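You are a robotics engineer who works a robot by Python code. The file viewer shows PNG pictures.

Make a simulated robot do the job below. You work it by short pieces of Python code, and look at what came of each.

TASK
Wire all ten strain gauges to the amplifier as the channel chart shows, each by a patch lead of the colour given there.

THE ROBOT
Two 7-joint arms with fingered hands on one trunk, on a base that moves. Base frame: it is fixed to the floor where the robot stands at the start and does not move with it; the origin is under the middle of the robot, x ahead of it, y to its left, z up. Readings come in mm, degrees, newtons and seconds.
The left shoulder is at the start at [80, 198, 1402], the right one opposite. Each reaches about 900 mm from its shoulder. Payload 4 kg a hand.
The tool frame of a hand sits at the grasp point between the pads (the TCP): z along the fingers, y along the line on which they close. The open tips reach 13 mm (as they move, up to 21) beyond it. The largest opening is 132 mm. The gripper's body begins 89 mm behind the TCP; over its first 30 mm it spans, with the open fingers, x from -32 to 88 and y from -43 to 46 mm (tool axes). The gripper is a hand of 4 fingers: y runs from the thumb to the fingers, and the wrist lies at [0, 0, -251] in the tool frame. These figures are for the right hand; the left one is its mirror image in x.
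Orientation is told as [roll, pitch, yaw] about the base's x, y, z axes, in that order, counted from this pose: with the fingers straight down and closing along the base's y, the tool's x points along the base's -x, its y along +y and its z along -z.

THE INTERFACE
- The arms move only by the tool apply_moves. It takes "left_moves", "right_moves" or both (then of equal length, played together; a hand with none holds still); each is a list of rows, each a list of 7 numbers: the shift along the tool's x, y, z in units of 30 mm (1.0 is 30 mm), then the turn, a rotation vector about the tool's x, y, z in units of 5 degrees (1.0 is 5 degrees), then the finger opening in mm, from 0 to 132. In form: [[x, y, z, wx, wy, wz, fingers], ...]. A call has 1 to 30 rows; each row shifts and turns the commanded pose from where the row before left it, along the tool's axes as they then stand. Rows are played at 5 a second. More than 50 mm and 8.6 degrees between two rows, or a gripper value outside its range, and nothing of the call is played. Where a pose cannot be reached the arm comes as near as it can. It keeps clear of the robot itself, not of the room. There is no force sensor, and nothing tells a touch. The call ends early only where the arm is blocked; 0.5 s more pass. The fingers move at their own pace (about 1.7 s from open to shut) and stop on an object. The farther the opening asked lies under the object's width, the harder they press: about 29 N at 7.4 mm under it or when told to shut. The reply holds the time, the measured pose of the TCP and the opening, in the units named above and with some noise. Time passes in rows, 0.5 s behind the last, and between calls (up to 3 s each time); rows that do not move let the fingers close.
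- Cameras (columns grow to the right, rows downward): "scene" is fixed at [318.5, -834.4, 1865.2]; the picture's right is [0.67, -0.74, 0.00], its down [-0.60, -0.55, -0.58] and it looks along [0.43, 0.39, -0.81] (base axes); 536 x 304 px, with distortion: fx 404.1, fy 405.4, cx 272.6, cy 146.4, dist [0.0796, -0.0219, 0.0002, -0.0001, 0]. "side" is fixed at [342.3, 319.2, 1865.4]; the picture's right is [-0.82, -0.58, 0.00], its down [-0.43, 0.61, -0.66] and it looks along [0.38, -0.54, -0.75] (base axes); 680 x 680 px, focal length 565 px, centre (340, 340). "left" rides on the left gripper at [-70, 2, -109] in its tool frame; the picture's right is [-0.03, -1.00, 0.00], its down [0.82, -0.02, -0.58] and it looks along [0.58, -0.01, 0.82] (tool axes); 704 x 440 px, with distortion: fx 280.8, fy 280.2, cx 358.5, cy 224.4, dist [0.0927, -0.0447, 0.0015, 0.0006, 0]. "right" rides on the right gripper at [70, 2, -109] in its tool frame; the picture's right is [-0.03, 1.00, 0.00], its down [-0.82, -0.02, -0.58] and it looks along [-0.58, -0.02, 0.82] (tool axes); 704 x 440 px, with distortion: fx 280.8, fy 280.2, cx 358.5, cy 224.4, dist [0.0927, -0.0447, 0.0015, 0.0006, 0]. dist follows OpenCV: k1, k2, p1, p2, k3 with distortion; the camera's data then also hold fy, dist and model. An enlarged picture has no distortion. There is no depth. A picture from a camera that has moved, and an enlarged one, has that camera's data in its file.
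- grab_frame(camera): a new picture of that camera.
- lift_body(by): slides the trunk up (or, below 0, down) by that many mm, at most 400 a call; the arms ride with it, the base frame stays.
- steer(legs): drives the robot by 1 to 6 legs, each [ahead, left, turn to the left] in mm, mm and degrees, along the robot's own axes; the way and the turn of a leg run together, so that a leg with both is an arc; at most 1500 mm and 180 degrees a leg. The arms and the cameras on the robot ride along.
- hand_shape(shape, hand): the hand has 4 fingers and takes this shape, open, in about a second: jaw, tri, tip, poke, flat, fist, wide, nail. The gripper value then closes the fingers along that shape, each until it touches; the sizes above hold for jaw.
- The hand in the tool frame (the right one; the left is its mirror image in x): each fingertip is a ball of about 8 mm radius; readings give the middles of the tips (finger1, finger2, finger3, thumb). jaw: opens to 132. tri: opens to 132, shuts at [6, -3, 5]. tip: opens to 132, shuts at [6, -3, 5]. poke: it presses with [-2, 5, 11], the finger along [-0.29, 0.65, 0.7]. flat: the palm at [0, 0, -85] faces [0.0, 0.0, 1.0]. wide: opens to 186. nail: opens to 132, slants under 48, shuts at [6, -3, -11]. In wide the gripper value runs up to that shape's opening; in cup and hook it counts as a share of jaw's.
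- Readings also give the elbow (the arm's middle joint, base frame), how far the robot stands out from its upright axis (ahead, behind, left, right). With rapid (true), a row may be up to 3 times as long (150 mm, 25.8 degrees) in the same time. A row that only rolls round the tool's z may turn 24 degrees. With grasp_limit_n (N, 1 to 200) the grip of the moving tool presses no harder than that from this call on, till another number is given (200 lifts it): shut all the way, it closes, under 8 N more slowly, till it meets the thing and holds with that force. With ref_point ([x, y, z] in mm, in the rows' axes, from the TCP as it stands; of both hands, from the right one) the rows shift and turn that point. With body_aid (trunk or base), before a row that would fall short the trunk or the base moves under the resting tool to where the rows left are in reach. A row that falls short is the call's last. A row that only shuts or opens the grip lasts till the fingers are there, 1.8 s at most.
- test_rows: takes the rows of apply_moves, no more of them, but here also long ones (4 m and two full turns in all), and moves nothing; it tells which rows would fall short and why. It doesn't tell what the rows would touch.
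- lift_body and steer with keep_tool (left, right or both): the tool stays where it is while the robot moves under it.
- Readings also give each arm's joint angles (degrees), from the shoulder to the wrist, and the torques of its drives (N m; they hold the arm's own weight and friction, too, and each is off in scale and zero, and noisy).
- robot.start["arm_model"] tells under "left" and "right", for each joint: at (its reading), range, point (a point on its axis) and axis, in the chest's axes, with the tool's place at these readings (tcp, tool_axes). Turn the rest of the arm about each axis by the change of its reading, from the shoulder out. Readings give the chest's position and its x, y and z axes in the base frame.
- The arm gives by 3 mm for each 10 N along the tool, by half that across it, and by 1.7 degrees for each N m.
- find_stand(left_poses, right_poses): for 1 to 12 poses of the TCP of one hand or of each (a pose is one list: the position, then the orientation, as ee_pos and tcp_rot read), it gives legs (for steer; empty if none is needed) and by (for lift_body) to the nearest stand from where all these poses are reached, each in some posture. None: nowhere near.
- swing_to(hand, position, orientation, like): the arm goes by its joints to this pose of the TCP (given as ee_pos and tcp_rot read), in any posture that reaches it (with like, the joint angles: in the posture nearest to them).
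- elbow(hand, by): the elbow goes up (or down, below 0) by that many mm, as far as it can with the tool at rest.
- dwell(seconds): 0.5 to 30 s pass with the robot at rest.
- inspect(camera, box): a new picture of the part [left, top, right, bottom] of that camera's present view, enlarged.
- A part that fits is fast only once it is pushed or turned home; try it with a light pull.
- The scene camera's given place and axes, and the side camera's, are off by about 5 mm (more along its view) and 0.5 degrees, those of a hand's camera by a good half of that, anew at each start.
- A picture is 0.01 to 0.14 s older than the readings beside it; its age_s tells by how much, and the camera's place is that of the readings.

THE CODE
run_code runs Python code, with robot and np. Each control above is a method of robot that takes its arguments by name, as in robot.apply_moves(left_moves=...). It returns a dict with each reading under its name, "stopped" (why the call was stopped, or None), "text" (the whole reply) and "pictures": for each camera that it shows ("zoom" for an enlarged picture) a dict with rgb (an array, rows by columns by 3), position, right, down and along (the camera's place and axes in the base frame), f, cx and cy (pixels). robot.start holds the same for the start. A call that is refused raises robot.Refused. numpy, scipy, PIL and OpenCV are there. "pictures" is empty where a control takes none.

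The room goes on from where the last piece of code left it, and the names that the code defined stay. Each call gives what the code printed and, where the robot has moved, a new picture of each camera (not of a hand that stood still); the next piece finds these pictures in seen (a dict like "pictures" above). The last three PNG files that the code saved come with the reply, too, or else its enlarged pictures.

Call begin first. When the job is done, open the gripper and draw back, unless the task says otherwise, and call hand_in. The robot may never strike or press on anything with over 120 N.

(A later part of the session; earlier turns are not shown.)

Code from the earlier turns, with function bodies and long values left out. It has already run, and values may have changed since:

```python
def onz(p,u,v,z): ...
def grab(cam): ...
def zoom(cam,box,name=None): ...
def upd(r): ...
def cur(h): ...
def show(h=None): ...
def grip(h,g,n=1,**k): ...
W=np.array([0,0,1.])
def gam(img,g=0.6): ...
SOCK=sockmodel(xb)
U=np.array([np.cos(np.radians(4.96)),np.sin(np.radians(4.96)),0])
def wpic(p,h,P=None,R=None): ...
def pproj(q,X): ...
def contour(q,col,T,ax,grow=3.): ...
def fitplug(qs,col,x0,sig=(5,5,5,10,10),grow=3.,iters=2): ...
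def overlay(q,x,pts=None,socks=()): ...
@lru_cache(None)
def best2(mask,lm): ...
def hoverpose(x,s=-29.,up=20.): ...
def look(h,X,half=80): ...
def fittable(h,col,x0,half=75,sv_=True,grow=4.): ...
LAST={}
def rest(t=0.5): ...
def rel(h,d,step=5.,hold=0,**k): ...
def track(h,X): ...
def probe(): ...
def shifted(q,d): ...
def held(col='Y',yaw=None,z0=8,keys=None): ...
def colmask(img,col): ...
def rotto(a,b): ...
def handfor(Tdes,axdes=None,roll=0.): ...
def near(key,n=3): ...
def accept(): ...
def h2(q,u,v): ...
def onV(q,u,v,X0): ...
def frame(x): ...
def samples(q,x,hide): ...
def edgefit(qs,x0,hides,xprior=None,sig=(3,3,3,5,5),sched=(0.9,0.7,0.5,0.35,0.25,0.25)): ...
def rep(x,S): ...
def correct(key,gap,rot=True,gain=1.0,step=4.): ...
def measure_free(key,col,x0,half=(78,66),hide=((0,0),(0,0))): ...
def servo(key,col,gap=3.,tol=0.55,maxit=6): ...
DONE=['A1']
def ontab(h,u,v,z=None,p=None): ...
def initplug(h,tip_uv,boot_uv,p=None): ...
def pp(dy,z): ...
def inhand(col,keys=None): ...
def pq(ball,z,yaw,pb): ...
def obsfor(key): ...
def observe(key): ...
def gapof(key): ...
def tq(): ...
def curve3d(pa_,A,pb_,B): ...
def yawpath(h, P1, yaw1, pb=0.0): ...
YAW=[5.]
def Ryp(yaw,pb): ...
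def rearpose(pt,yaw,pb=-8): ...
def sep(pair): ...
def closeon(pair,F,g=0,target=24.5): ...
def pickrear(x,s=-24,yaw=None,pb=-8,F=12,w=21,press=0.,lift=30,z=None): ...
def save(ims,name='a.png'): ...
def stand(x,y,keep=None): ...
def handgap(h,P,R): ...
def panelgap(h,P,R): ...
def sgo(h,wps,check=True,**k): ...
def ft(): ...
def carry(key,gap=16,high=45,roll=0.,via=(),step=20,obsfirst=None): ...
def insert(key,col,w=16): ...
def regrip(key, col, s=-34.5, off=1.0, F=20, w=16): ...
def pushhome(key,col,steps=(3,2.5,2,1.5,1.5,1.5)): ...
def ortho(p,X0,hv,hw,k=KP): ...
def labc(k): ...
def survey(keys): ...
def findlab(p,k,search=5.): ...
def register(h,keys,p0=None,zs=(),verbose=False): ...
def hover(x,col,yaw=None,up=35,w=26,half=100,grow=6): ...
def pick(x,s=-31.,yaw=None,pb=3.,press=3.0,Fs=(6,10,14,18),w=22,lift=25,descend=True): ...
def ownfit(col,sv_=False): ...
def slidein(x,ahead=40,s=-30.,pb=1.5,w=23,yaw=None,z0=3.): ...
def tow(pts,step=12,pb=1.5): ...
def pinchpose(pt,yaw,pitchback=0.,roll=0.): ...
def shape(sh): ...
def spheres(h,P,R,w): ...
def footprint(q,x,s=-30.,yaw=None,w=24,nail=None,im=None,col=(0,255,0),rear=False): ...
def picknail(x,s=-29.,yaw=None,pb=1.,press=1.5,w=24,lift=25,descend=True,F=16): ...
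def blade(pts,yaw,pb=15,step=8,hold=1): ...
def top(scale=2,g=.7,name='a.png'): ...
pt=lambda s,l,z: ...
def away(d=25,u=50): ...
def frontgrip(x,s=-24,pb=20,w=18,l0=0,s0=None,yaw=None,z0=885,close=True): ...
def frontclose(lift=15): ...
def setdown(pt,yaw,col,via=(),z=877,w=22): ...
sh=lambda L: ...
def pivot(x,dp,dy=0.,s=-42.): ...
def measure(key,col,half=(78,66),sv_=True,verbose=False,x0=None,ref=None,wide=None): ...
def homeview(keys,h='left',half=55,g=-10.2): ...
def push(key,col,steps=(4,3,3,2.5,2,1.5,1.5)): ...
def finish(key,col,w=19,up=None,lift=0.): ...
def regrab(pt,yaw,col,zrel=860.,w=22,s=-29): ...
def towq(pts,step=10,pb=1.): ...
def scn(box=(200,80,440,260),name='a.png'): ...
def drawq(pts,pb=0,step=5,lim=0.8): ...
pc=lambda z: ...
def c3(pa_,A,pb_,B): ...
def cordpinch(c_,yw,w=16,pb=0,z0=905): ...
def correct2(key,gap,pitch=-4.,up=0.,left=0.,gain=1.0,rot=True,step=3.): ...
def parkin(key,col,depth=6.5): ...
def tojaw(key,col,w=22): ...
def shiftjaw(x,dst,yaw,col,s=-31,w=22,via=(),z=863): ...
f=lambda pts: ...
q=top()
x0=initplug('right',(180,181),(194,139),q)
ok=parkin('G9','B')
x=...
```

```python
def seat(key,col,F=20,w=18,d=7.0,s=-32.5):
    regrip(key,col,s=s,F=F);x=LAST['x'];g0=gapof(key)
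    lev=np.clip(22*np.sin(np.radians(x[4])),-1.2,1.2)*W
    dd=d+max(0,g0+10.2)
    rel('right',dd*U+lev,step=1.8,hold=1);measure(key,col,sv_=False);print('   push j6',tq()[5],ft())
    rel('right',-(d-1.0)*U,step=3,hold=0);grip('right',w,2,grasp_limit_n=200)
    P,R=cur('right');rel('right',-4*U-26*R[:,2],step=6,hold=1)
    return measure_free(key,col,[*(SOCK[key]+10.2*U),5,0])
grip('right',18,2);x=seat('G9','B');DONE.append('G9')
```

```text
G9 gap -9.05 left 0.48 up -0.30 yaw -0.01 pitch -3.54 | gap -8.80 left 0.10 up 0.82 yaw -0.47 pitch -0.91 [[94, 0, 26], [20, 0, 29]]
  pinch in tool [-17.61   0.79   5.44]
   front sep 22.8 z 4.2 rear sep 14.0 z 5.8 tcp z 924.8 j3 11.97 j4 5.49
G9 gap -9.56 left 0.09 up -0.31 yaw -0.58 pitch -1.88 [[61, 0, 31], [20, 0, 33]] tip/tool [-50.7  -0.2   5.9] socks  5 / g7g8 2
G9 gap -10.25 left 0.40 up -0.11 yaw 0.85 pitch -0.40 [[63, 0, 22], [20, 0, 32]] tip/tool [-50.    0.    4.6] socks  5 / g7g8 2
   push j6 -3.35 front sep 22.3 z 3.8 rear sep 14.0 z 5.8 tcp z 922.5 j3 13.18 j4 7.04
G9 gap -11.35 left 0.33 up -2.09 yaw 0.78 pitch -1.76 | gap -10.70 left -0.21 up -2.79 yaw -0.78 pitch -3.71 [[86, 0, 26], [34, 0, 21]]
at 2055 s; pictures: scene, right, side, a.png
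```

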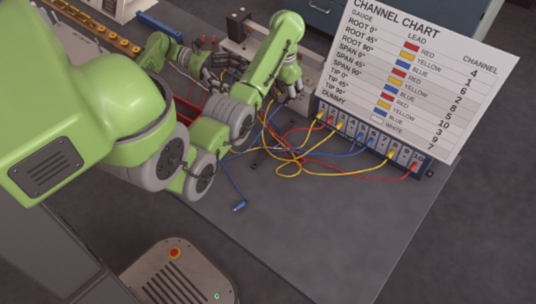

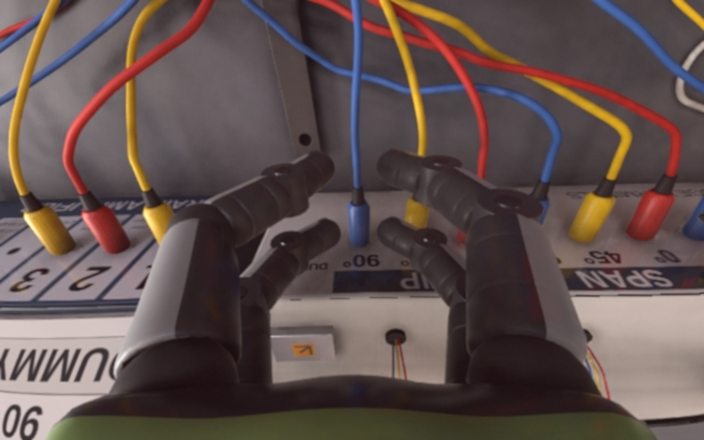

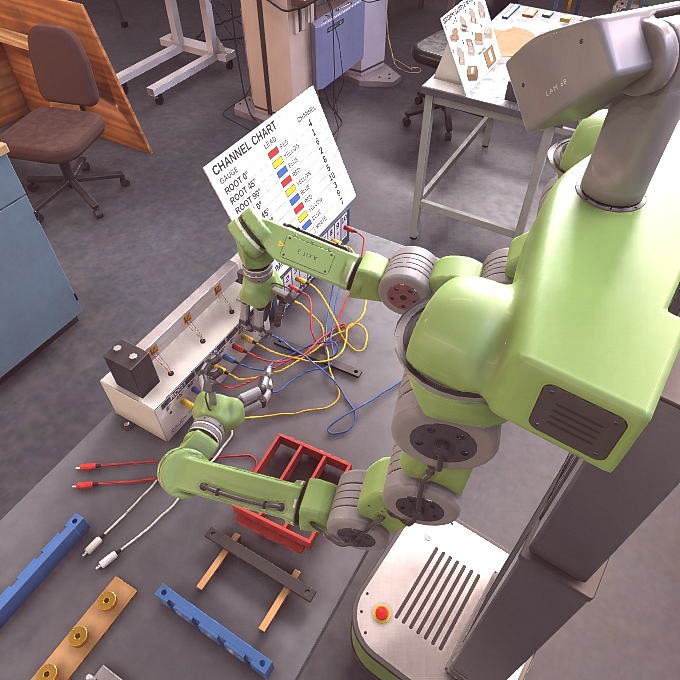

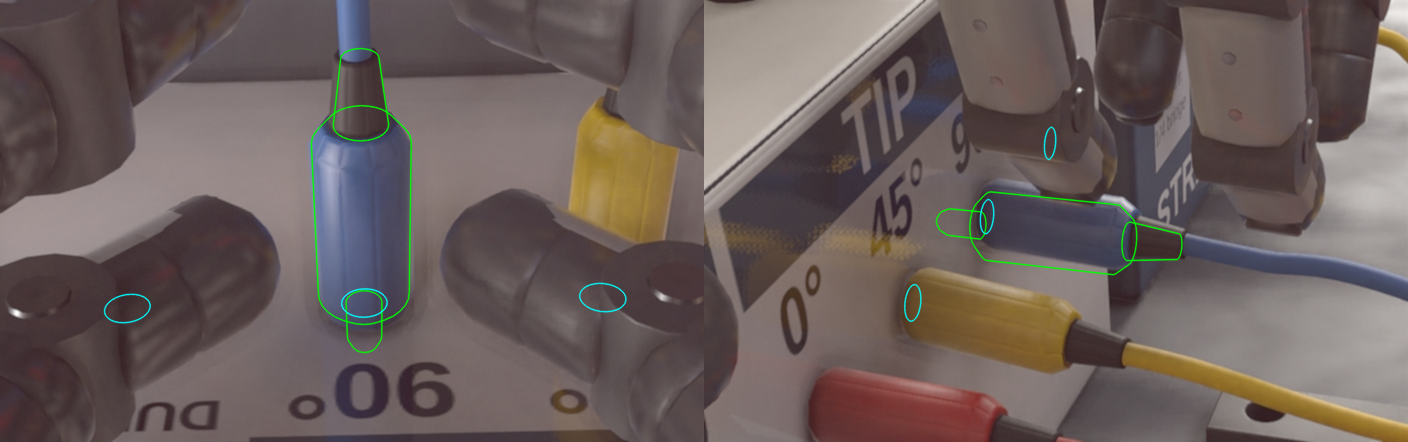

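```python
away(30,50)
P,R=cur('left');sgo('left',[(P+[-25,120,70],R)],step=20,hold=0)
sgo('right',[pinchpose([850,-350,1020],0,0)],step=20,hold=0);shape('nail');grip('right',24,2)
stand(170,-230)
sgo('right',[pinchpose([670,-370,975],0,0)],step=20,hold=3);YAW[0]=0
q=top();show('right');print(robot.start['arm_model']['right'][6] if isinstance(robot.start['arm_model']['right'],list) else {k:(v if k!='joints' else [(j['range']) for j in v]) for k,v in robot.start['arm_model']['right'].items()})
```

```text
base [168.4, -227.3, 0.3]
right [654.3, -370.4, 963.8] [0.2, 0.1, 0.0] w 23.4 q [-7.0, -17.1, 75.0, 53.4, 122.7, 144.7, 39.8] el [354.7, -409.1, 1139.6]
base [168.5, -227.4, 0.3] chest [167.8, -224.8, 1357.9] t 2067.8
{'at': [49.68, -42.64, 89.78, 70.14, 108.81, 160.7, -30.89], 'range': [[-107.0, 107.0], [-66.0, 124.0], [-26.0, 95.0], [2.0, 147.0], [-164.0, 164.0], [-164.0, 164.0], [-172.0, 172.0]], 'point': [[77.7, -195.9, 100.5], [77.9, -196.0, 0.5], [4.5, -109.4, -123.3], [100.1, -222.0, -210.8], [166.9, -300.8, -197.9], [286.1, -441.3, -102.5], [286.3, -441.4, -172.5]], 'axis': [[0.0015, -0.0011, -1.0], [-0.7625, -0.647, -0.0004], [-0.7625, -0.647, -0.0004], [-0.7625, -0.647, -0.0004], [0.5744, -0.6772, 0.4598], [0.7443, -0.4453, -0.4978], [0.0024, -0.0013, -1.0]], 'slides': [False, False, False, False, False, False, False], 'tcp': [286.7, -441.6, -353.9], 'tool_axes': [[-1.0, 0.0, -0.0024], [0.0, 1.0, -0.0013], [0.0024, -0.0013, -1.0]]}
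at 2068 s; pictures: scene, right, left, side, a.png
```

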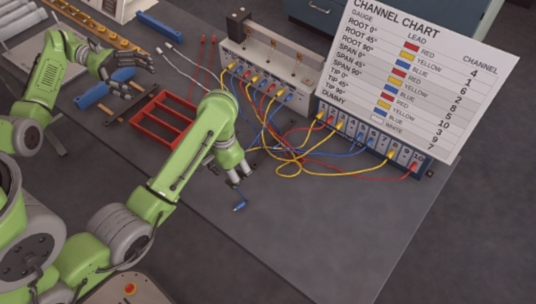

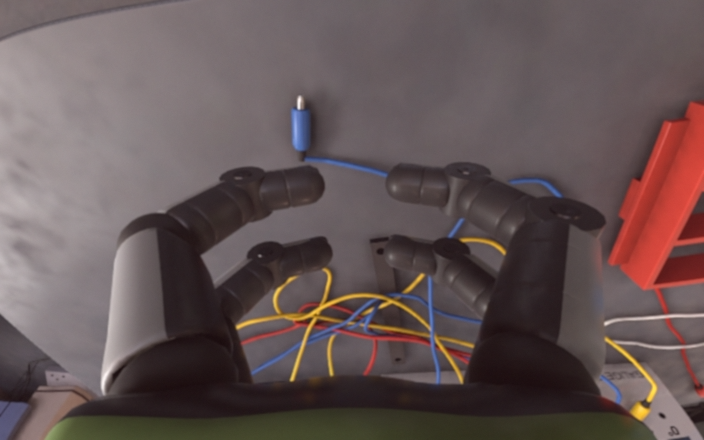

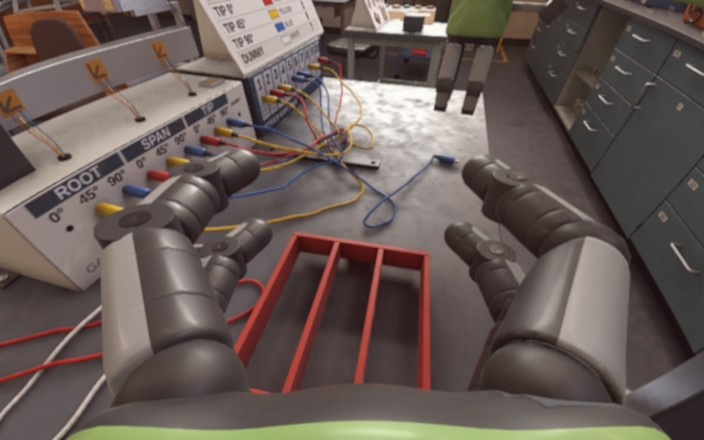

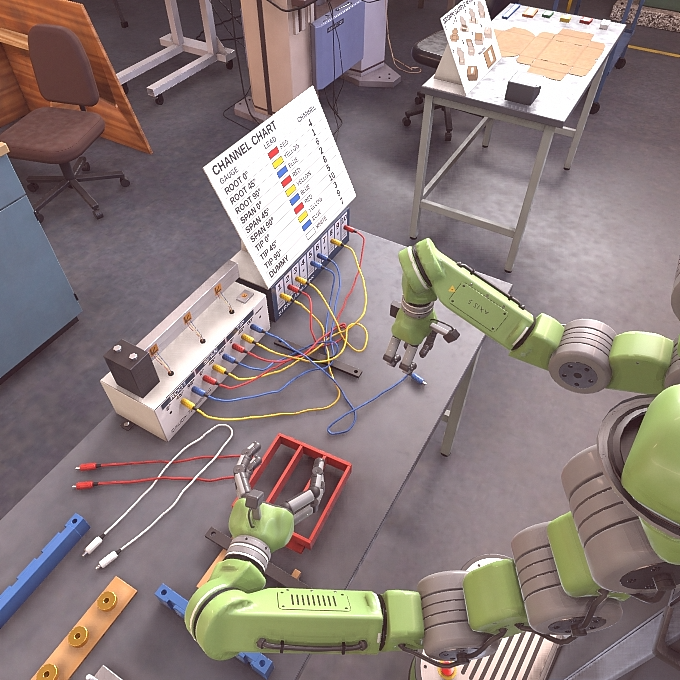

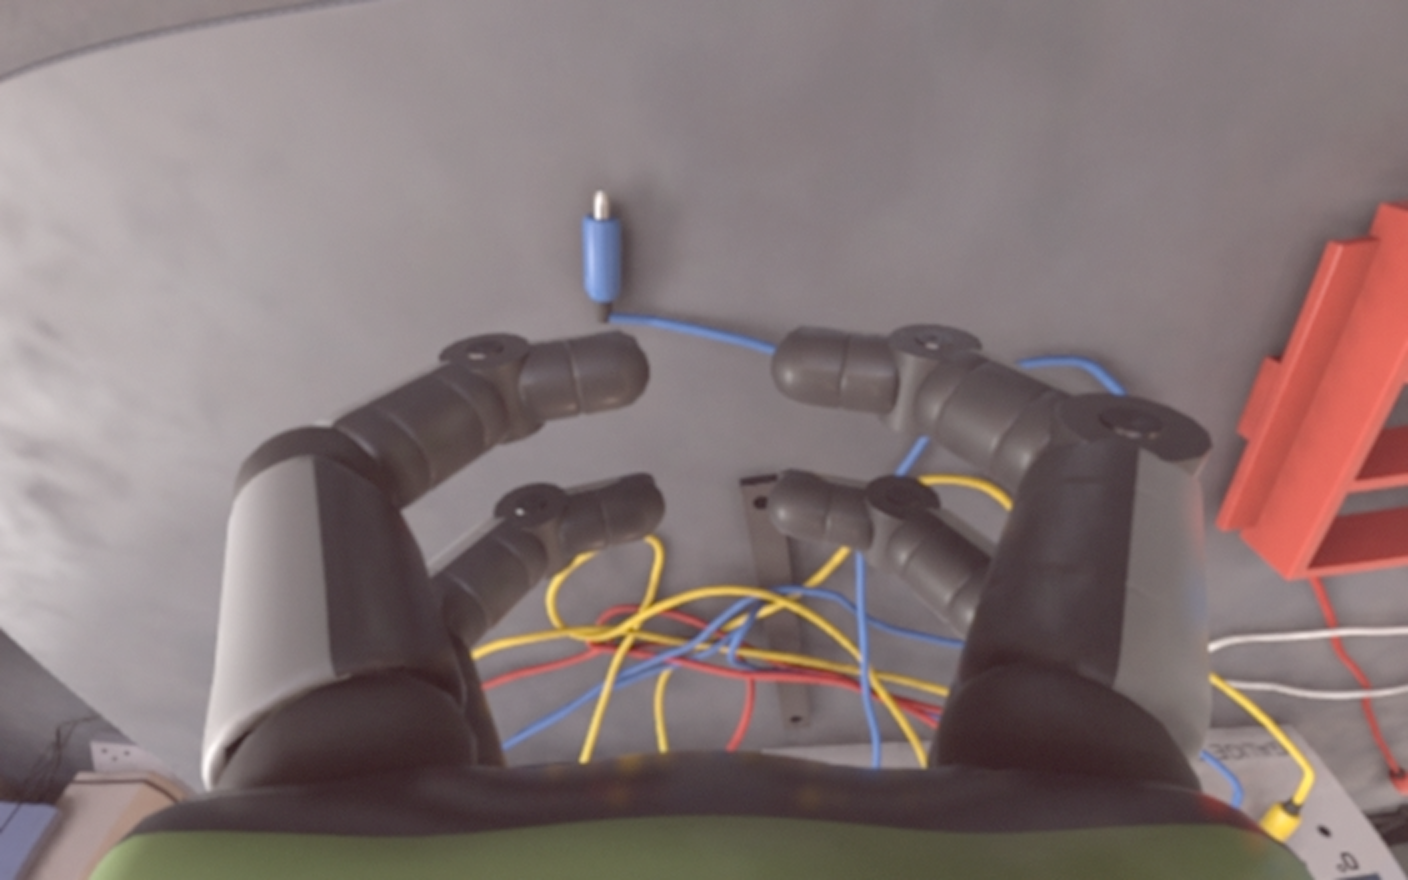

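```python
z1=zoom('side',[315,375,385,445]);z2=zoom('left',[335,150,455,240]);save([z1['rgb'],gam(z2['rgb'],.7)])
print([onz(q,*uv,852).round(1) for uv in [(305,159.5),(325,161.5),(345,165),(365,170),(385,175)]])
```

```text
[array([ 672.6, -414.3,  852. ]), array([ 674.7, -397.9,  852. ]), array([ 678.3, -381.4,  852. ]), array([ 683.3, -364.6,  852. ]), array([ 688.5, -347.4,  852. ])]
at 2068 s; pictures: a.png
```

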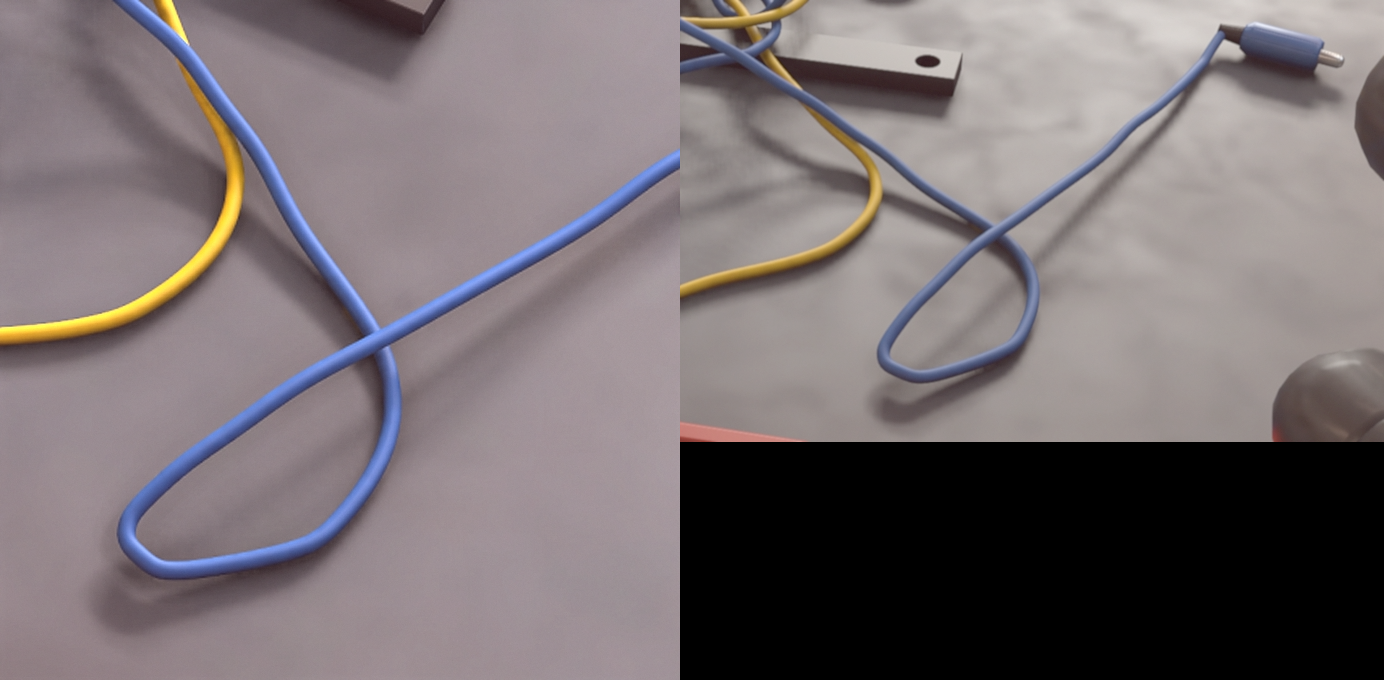

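```python
a_=np.array([676.2,-389,852.]);yw=-103
sgo('right',yawpath('right',pinchpose([676,-389,940],yw,0)[0],yw,0),step=15,astep=8,hold=0);YAW[0]=yw
a=cordpinch(a_,yw,w=16);b=gam(zoom('right',[150,50,570,320])['rgb'],.7);save([a,b],'b.png')
if sep('front')>12.8:
    grip('right',0,2,grasp_limit_n=7)
    drawq([(676,-389,925,yw),(705,-480,925,-92),(735,-560,925,-82),(735,-560,898,-82),(731,-535,884,-82),(727,-508,863,-84)],step=7,lim=0.7)
q=top()
```

```text
front sep 12.9 z -8.7 rear sep 13.9 z -8.9 tcp z 848.2 j3 9.21 j4 4.53
(676, -389, 925, -103) sep 12.1/13.4 [0.11, 16.54, 10.42, 4.83, -0.03, 0.22, -0.06]
(705, -480, 925, -92) sep 12.1/13.4 [0.83, 18.49, 10.81, 5.14, 0.22, 0.03, -0.05]
(735, -560, 925, -82) sep 12.1/13.4 [-0.13, 20.13, 11.35, 5.64, 0.08, 0.08, 0.03]
(735, -560, 898, -82) sep 12.1/13.4 [0.17, 19.83, 11.12, 5.31, 0.16, 0.0, -0.01]
(731, -535, 884, -82) sep 12.1/13.4 [0.14, 19.45, 10.91, 5.66, 0.07, 0.05, -0.1]
(727, -508, 863, -84) sep 12.1/13.4 [0.64, 18.8, 10.34, 5.39, 0.19, 0.0, -0.07]
at 2092 s; pictures: scene, right, side, b.png, a.png
```

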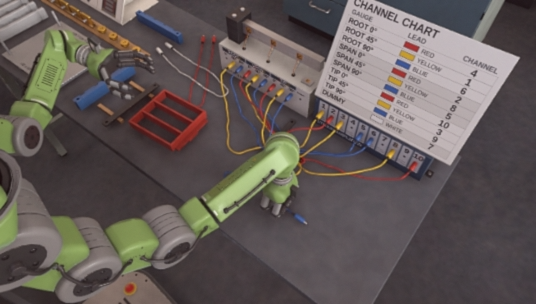

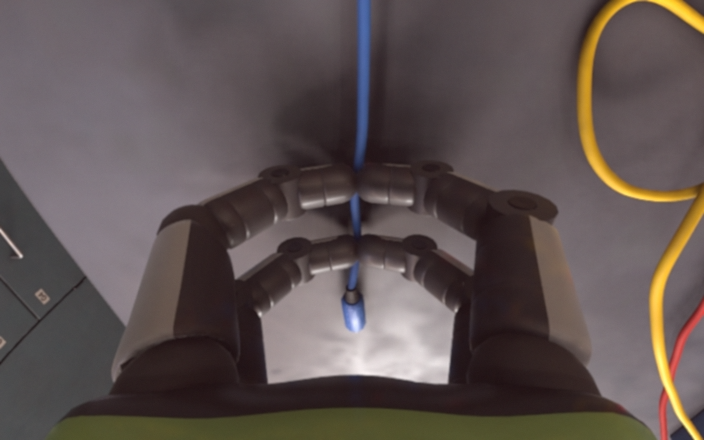

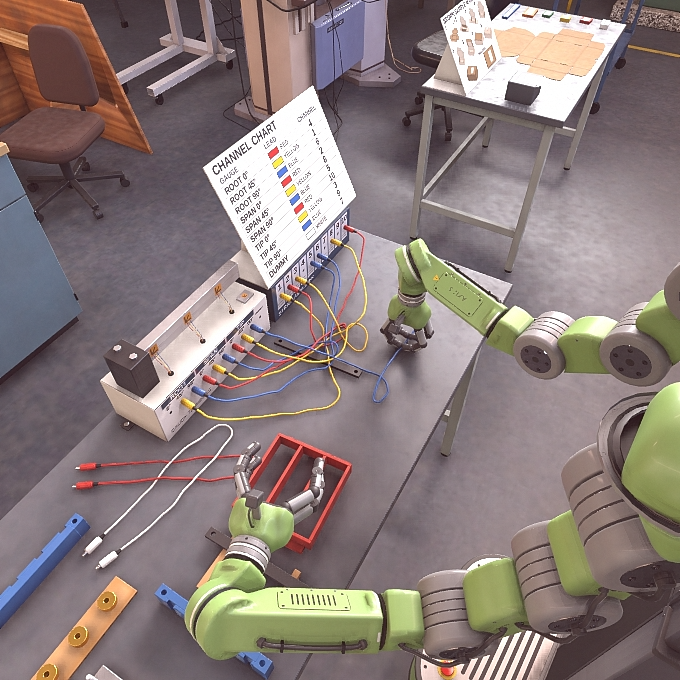

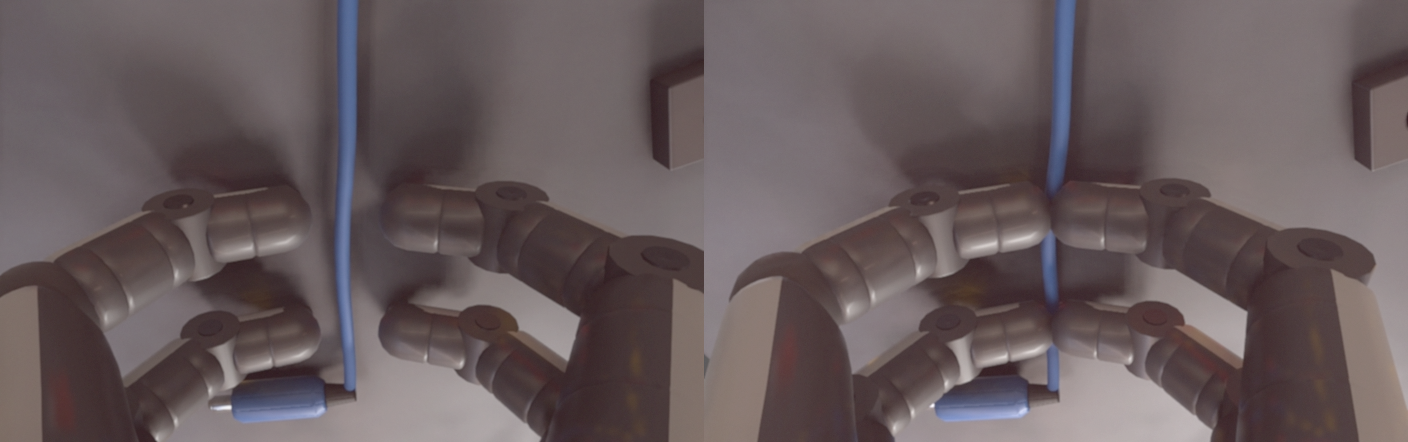

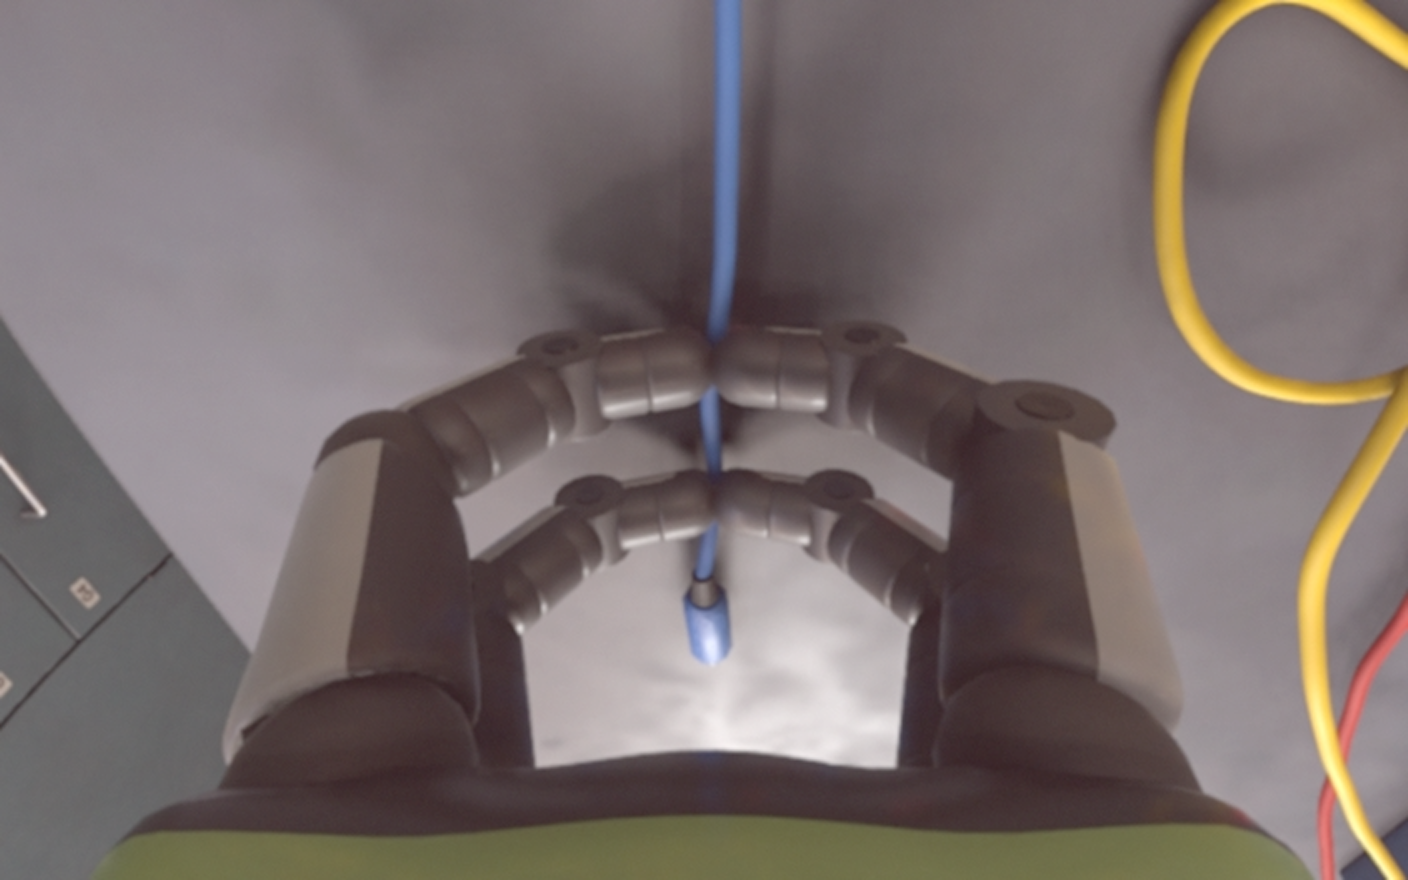

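```python
sgo('right',[pinchpose([727,-508,859],-84,0)],step=3,hold=0);grip('right',24,2,grasp_limit_n=200);rest(.5)
sgo('right',[pinchpose([727,-508,880],-84,0),pinchpose([731,-550,885],-84,1)],step=6,hold=2)
x=fittable('right','B',np.array([733,-583,855.2,-84,0]),half=100,grow=12,sv_=False);x=fittable('right','B',x,half=80,grow=4,sv_=False)
q=wpic(grab('right'),'right');save([LAST['tab'],footprint(q,x,-31,w=24)])
```

```text
table fit [ 735.09 -581.66  855.2   -85.34    0.  ] [47.]
table fit [ 735.14 -581.65  855.2   -85.26   -0.  ] [54.]
at 2098 s; pictures: scene, right, side, a.png
```

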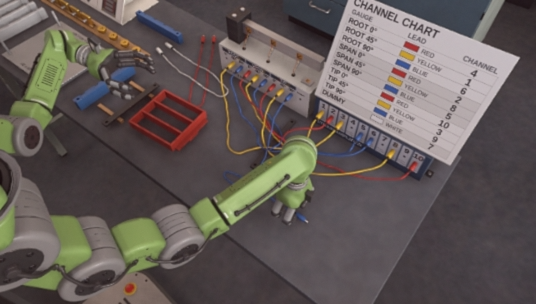

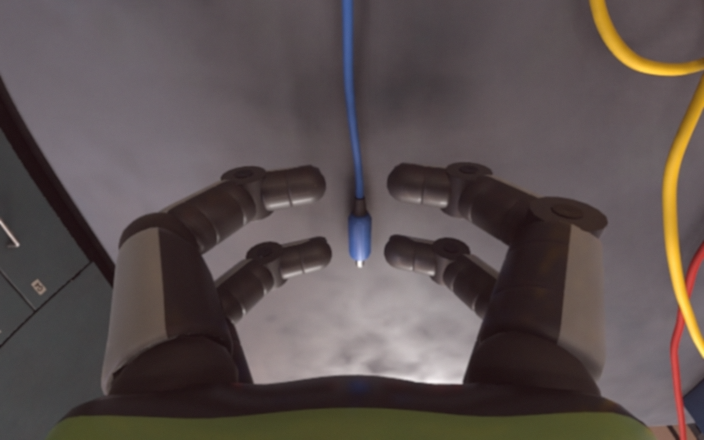

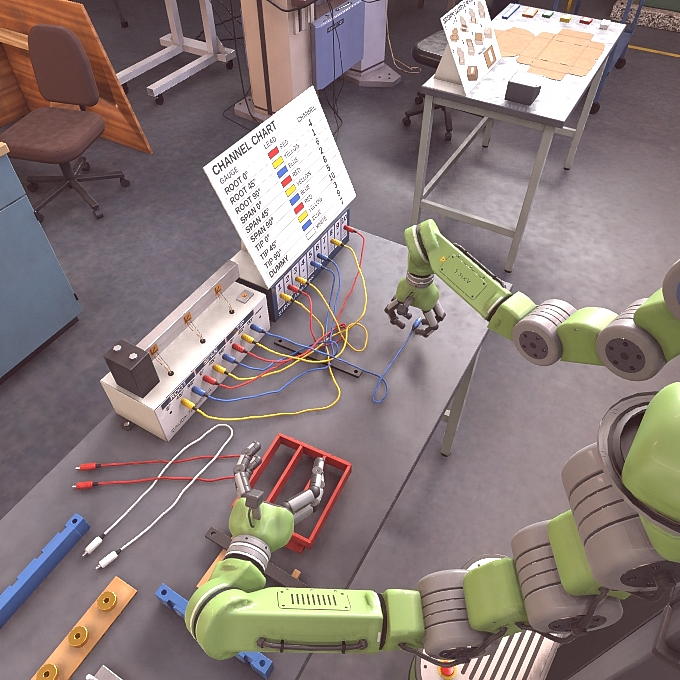

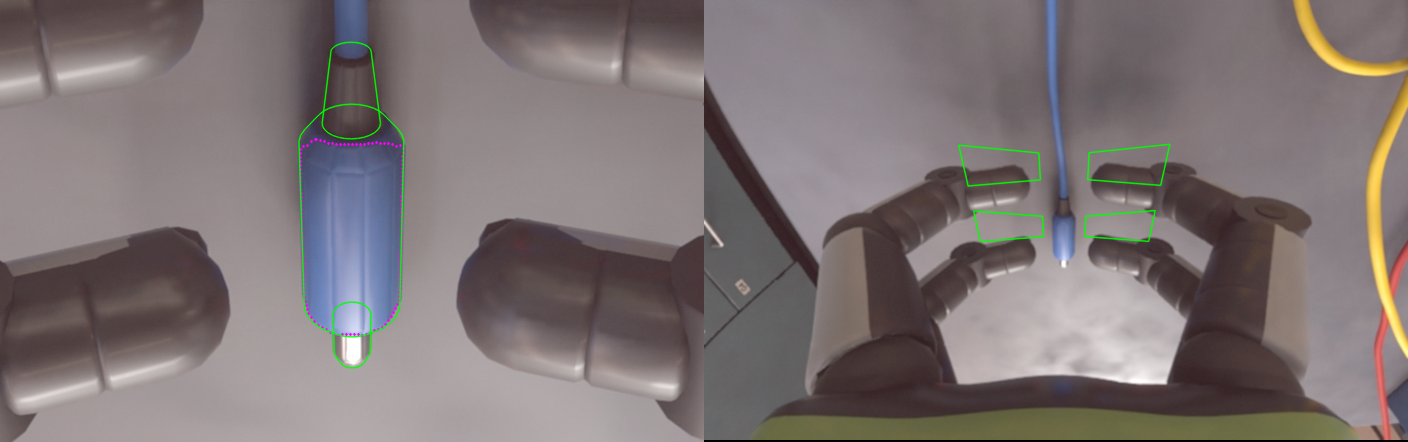

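```python
ok=picknail(x,s=-31,w=24,descend=True);print(ok)
if ok:
    towq([(740,-550,930,-70),(770,-520,990,-40)],pb=0,step=12)
    stand(300,-235,keep='right')
    towq([(870,-440,1015,-5)],pb=0,step=12)
    stand(410,-240,keep='both')
    towq([(895,-350,1005,5)],pb=0,step=12)
    P_,R_=obsfor('G8');sgo('left',[(P_-25*U+50*W,R_)],step=20,hold=0)
    carry('G10',roll=22,high=40,obsfirst=False); measure('G10','B')
```

```text
down front sep 39.7 z -10.4 rear sep 40.7 z -10.8 tcp z 846.4 j3 9.54 j4 4.29
5N front sep 23.9 z -11.3 rear sep 13.8 z -9.9 tcp z 846.0 j3 9.21 j4 4.5
9N front sep 23.9 z -11.3 rear sep 14.2 z -10.4 tcp z 845.9 j3 9.68 j4 4.55
up front sep 23.9 z -11.3 rear sep 14.2 z -10.4 tcp z 871.1 j3 10.16 j4 5.22
firm front sep 23.9 z -11.3 rear sep 11.5 z -11.4 tcp z 870.9 j3 10.55 j4 5.24
True
(740, -550, 930, -70) sep 23.9/11.5 [0.06, 20.58, 10.81, 5.28, 0.21, -0.03, -0.03]
(770, -520, 990, -40) sep 23.9/11.5 [0.58, 21.13, 11.52, 5.42, 0.17, 0.0, 0.04]
base [298.1, -234.3, -0.0]
(870, -440, 1015, -5) sep 23.2/13.0 [0.57, 17.29, 11.36, 5.54, 0.21, -0.02, 0.0]
base [385.4, -239.8, 0.2]
(895, -350, 1005, 5) sep 23.2/13.0 [-0.22, 13.55, 11.6, 5.22, -0.02, 0.07, -0.01]
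left [909.2, -174.1, 972.8] [-1.5, -81.9, -68.5] w 91.1 q [15.7, 0.9, 8.1, 84.0, 114.5, -104.3, 36.4] el [527.8, -24.9, 1029.0]
base [385.4, -239.8, 0.2] chest [389.4, -238.6, 1357.1] t 2129.5
front sep 23.2 z -11.4 rear sep 13.3 z -9.9 tcp z 909.7 j3 11.4 j4 5.62
G10 gap 15.63 left -2.95 up 1.12 yaw 0.97 pitch -5.01 [[57, 7, 30], [10, 16, 12]] tip/tool [-49.9  -0.3  -9. ] socks G10 4 / G10 2
at 2131 s; pictures: scene, right, left, side, a.png
```

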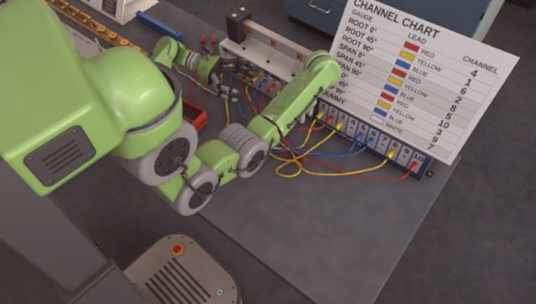

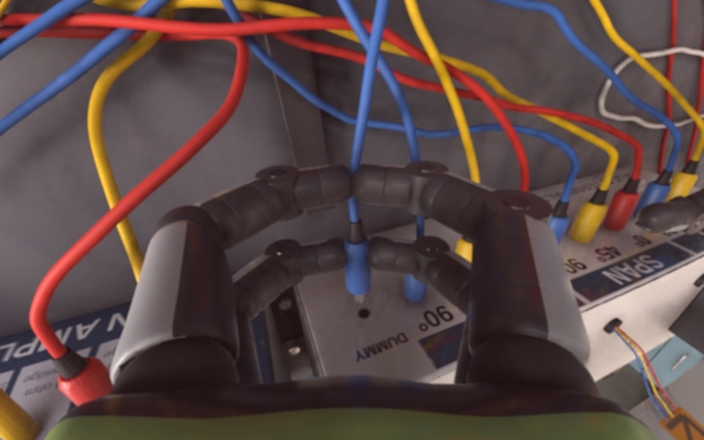

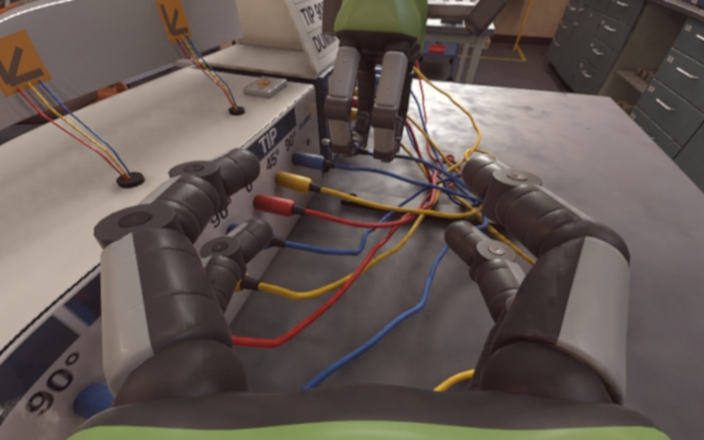

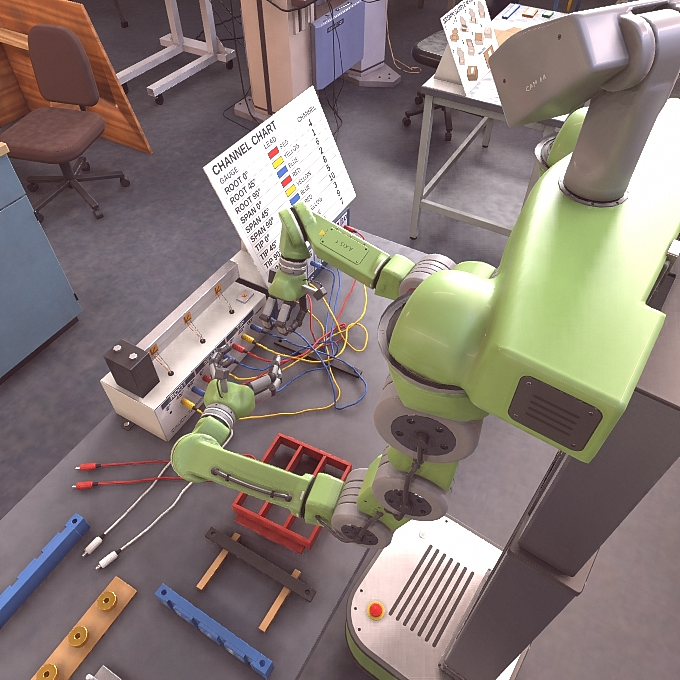

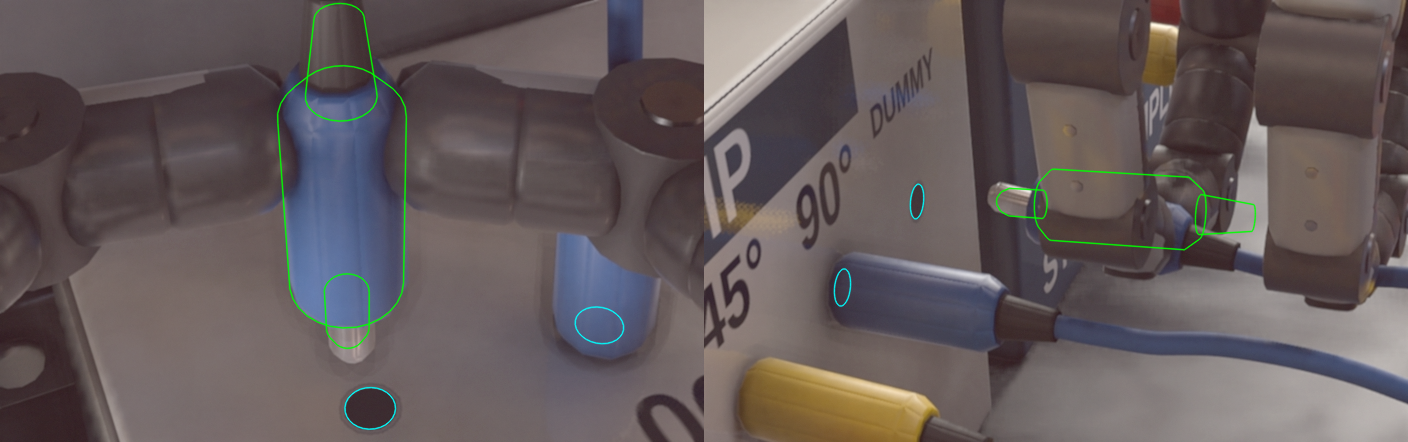

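```python
x=LAST['x'].copy();x[:3]+=1.2*U+0.8*W;x[4]=7
measure('G10','B',x0=x)
```

```text
G10 gap 13.95 left -3.32 up 2.34 yaw -2.53 pitch 4.69 [[64, 16, 28], [28, 15, 17]] tip/tool [-51.5  -0.2 -10.3] socks G10 4 / G10 2
at 2131 s; pictures: a.png
```

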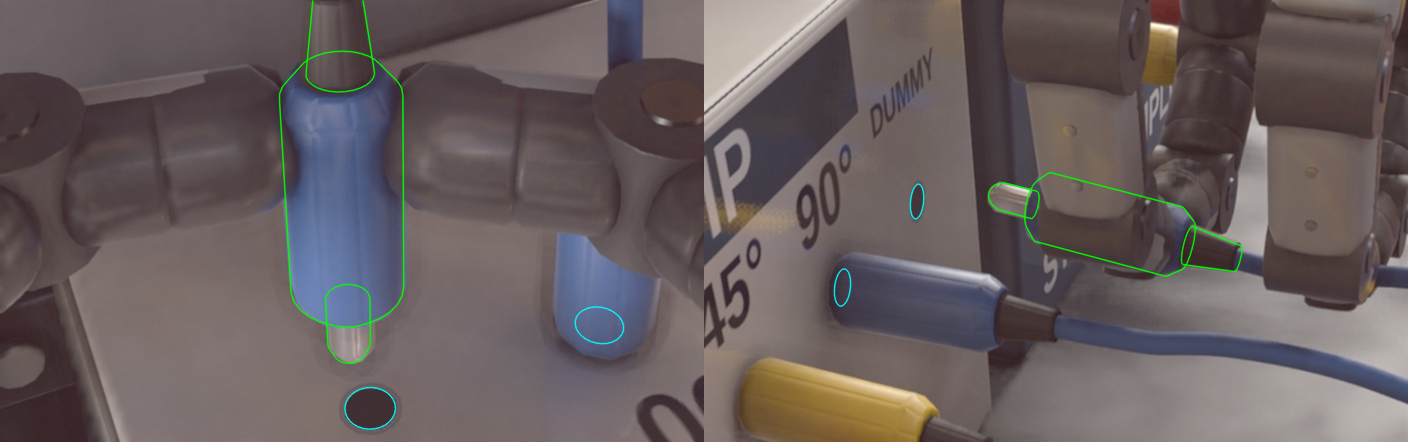

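```python
ok=parkin('G10','B',depth=5.2);print(ok)
```

```text
G10 gap 7.19 left 0.73 up 0.93 yaw 0.08 pitch 0.47 [[65, 14, 33], [21, 13, 27]] tip/tool [-52.   -0.2  -9.9] socks G10 4 /  1
G10 gap 2.46 left 0.77 up 1.28 yaw 0.40 pitch 0.87 [[64, 15, 28], [18, 19, 24]] tip/tool [-50.4  -0.1 -11.3] socks  2 / G10 2
G10 gap 2.60 left -0.33 up -1.29 yaw 0.34 pitch -0.14 [[66, 15, 34], [20, 20, 27]] tip/tool [-51.5  -0.2 -10.3] socks  3 / G10 2
G10 gap 3.36 left -0.08 up 1.06 yaw 0.39 pitch 0.76 [[60, 17, 24], [20, 23, 18]] tip/tool [-50.4  -0.1 -11.2] socks  2 / G10 2
G10 gap 3.04 left -0.49 up 0.07 yaw 0.42 pitch 0.78 [[60, 15, 26], [23, 20, 18]] tip/tool [-50.1  -0.1 -11.5] socks  2 / G10 2
G10 gap -4.90 left 0.76 up -1.94 yaw 0.69 pitch 0.98 [[67, 2, 35], [25, 4, 21]] tip/tool [-51.9   0.3 -10.2] socks  1 / g8g9 2
    cmd 4.0 j6 -0.34 sep 23.2
True
at 2136 s; pictures: scene, right, side, a.png
```

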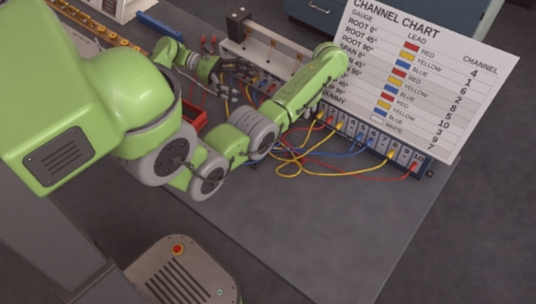

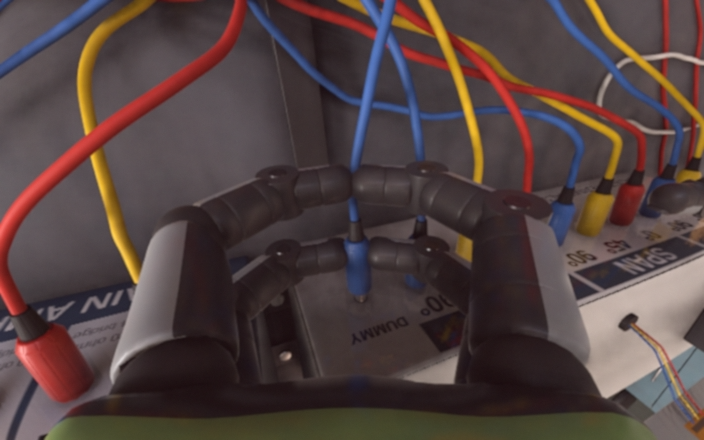

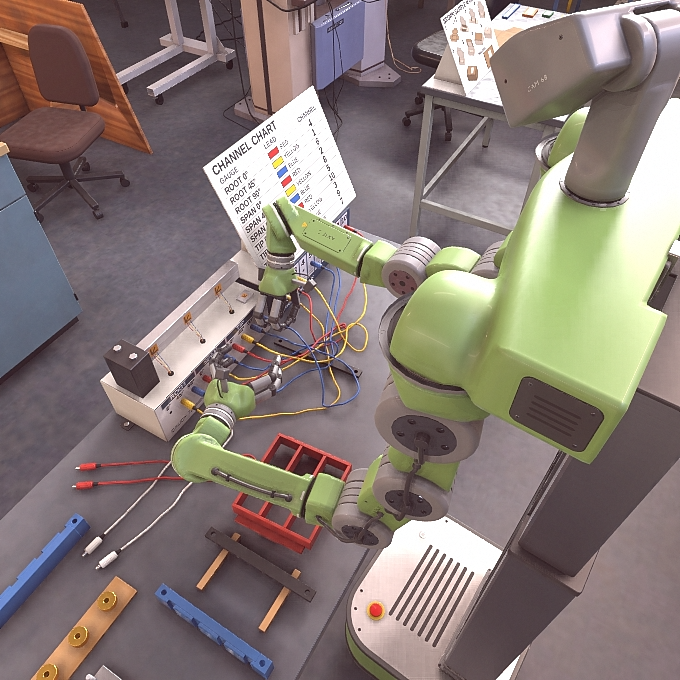

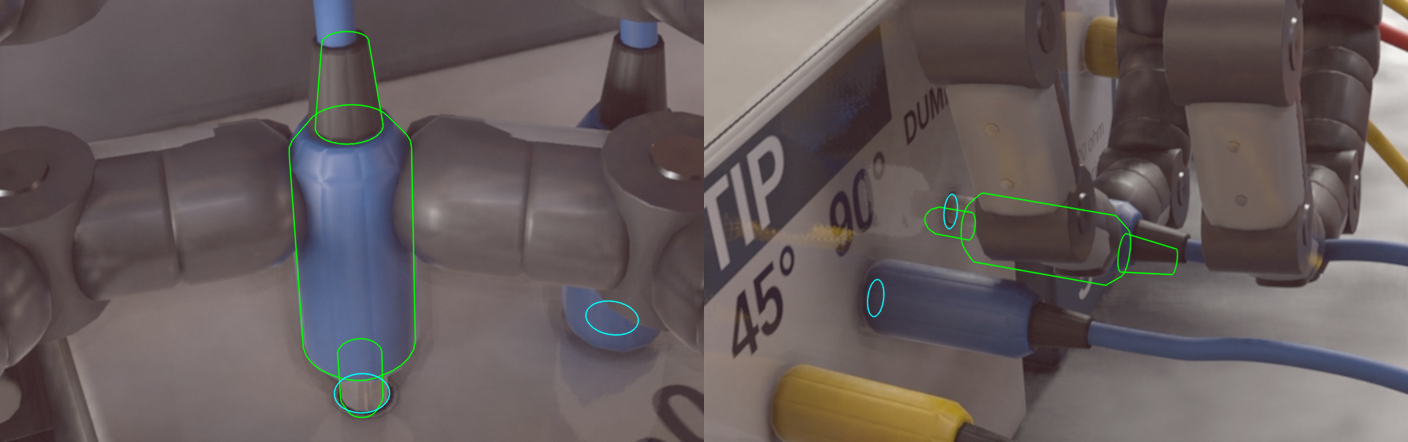

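```python
rel('right',4*U,step=2,hold=1);x=np.array([*(SOCK['G10']+4.6*U+0.3*W),5,1.]);measure('G10','B',x0=x);print(tq(),ft())
```

```text
G10 gap -4.84 left -0.06 up 0.19 yaw 1.15 pitch 1.13 [[66, 0, 27], [21, 3, 29]] tip/tool [-48.9   0.5 -12.5] socks  1 / g8g9 2
[1.02, 27.85, 12.83, 6.41, 0.53, -1.09, 0.07] front sep 22.6 z -11.2 rear sep 13.3 z -9.9 tcp z 911.1 j3 12.83 j4 6.41
at 2137 s; pictures: scene, side, a.png
```

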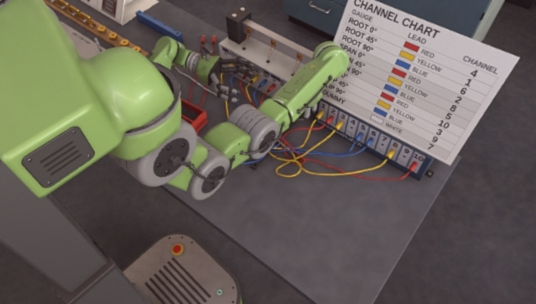

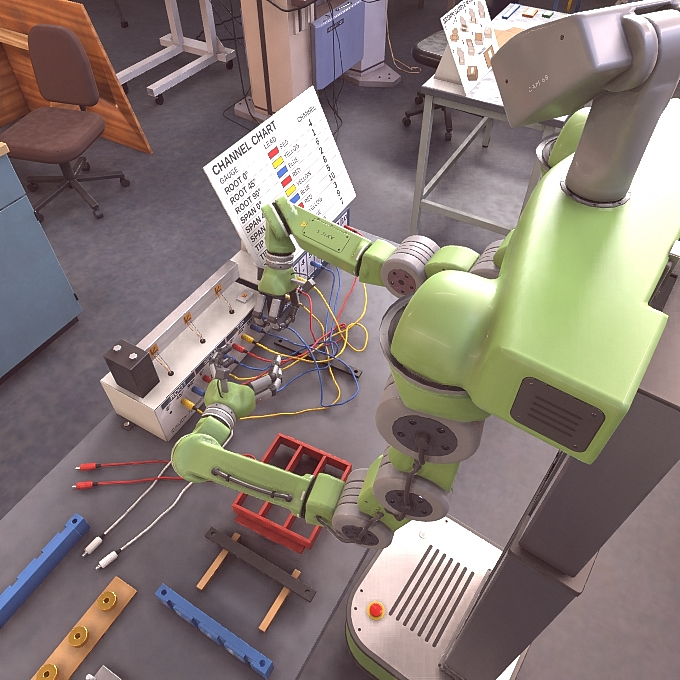

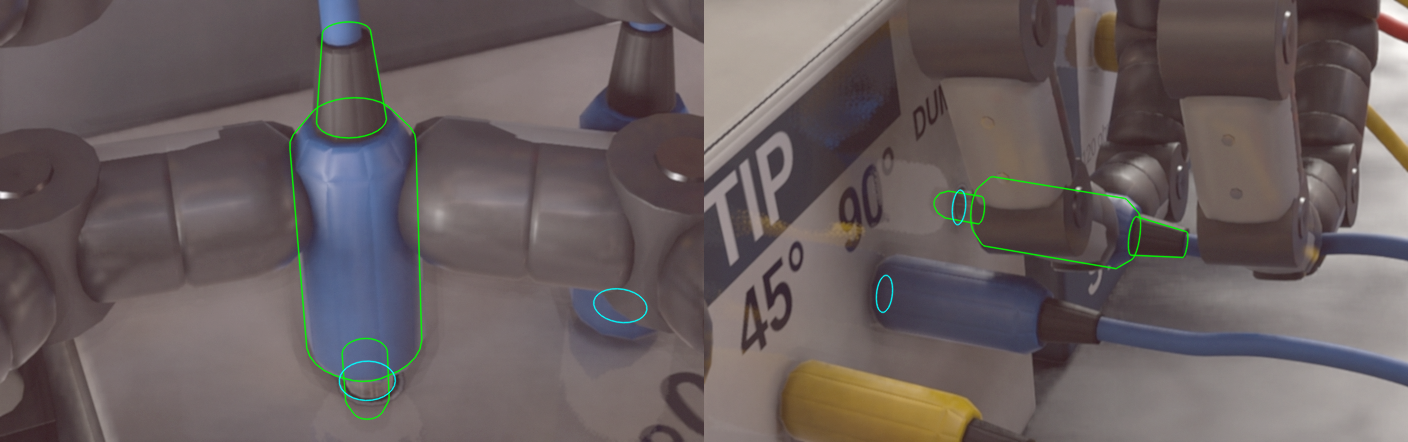

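```python
rel('right',2*U,step=2,hold=1);x=np.array([*(SOCK['G10']+5.6*U+0.3*W),5,1.]);measure('G10','B',x0=x);print(tq(),ft())
LAST['over']=10+gapof('G10');x=tojaw('G10','B')
```

```text
G10 gap -6.20 left 0.27 up -0.96 yaw 0.93 pitch 1.34 [[66, 0, 32], [26, 0, 31]] tip/tool [-50.2   0.6 -11.8] socks  1 / g8g9 2
[0.9, 27.94, 13.55, 7.44, 0.55, -1.41, 0.09] front sep 22.6 z -11.2 rear sep 13.3 z -9.9 tcp z 910.9 j3 13.55 j4 7.44
G10 gap -5.42 left 1.47 up 0.33 yaw 4.73 pitch 1.33 | gap -4.80 left 0.21 up 1.20 yaw 0.33 pitch 1.99 [[100, 0, 29], [73, 0, 18]]
at 2148 s; pictures: scene, right, side, a.png
```

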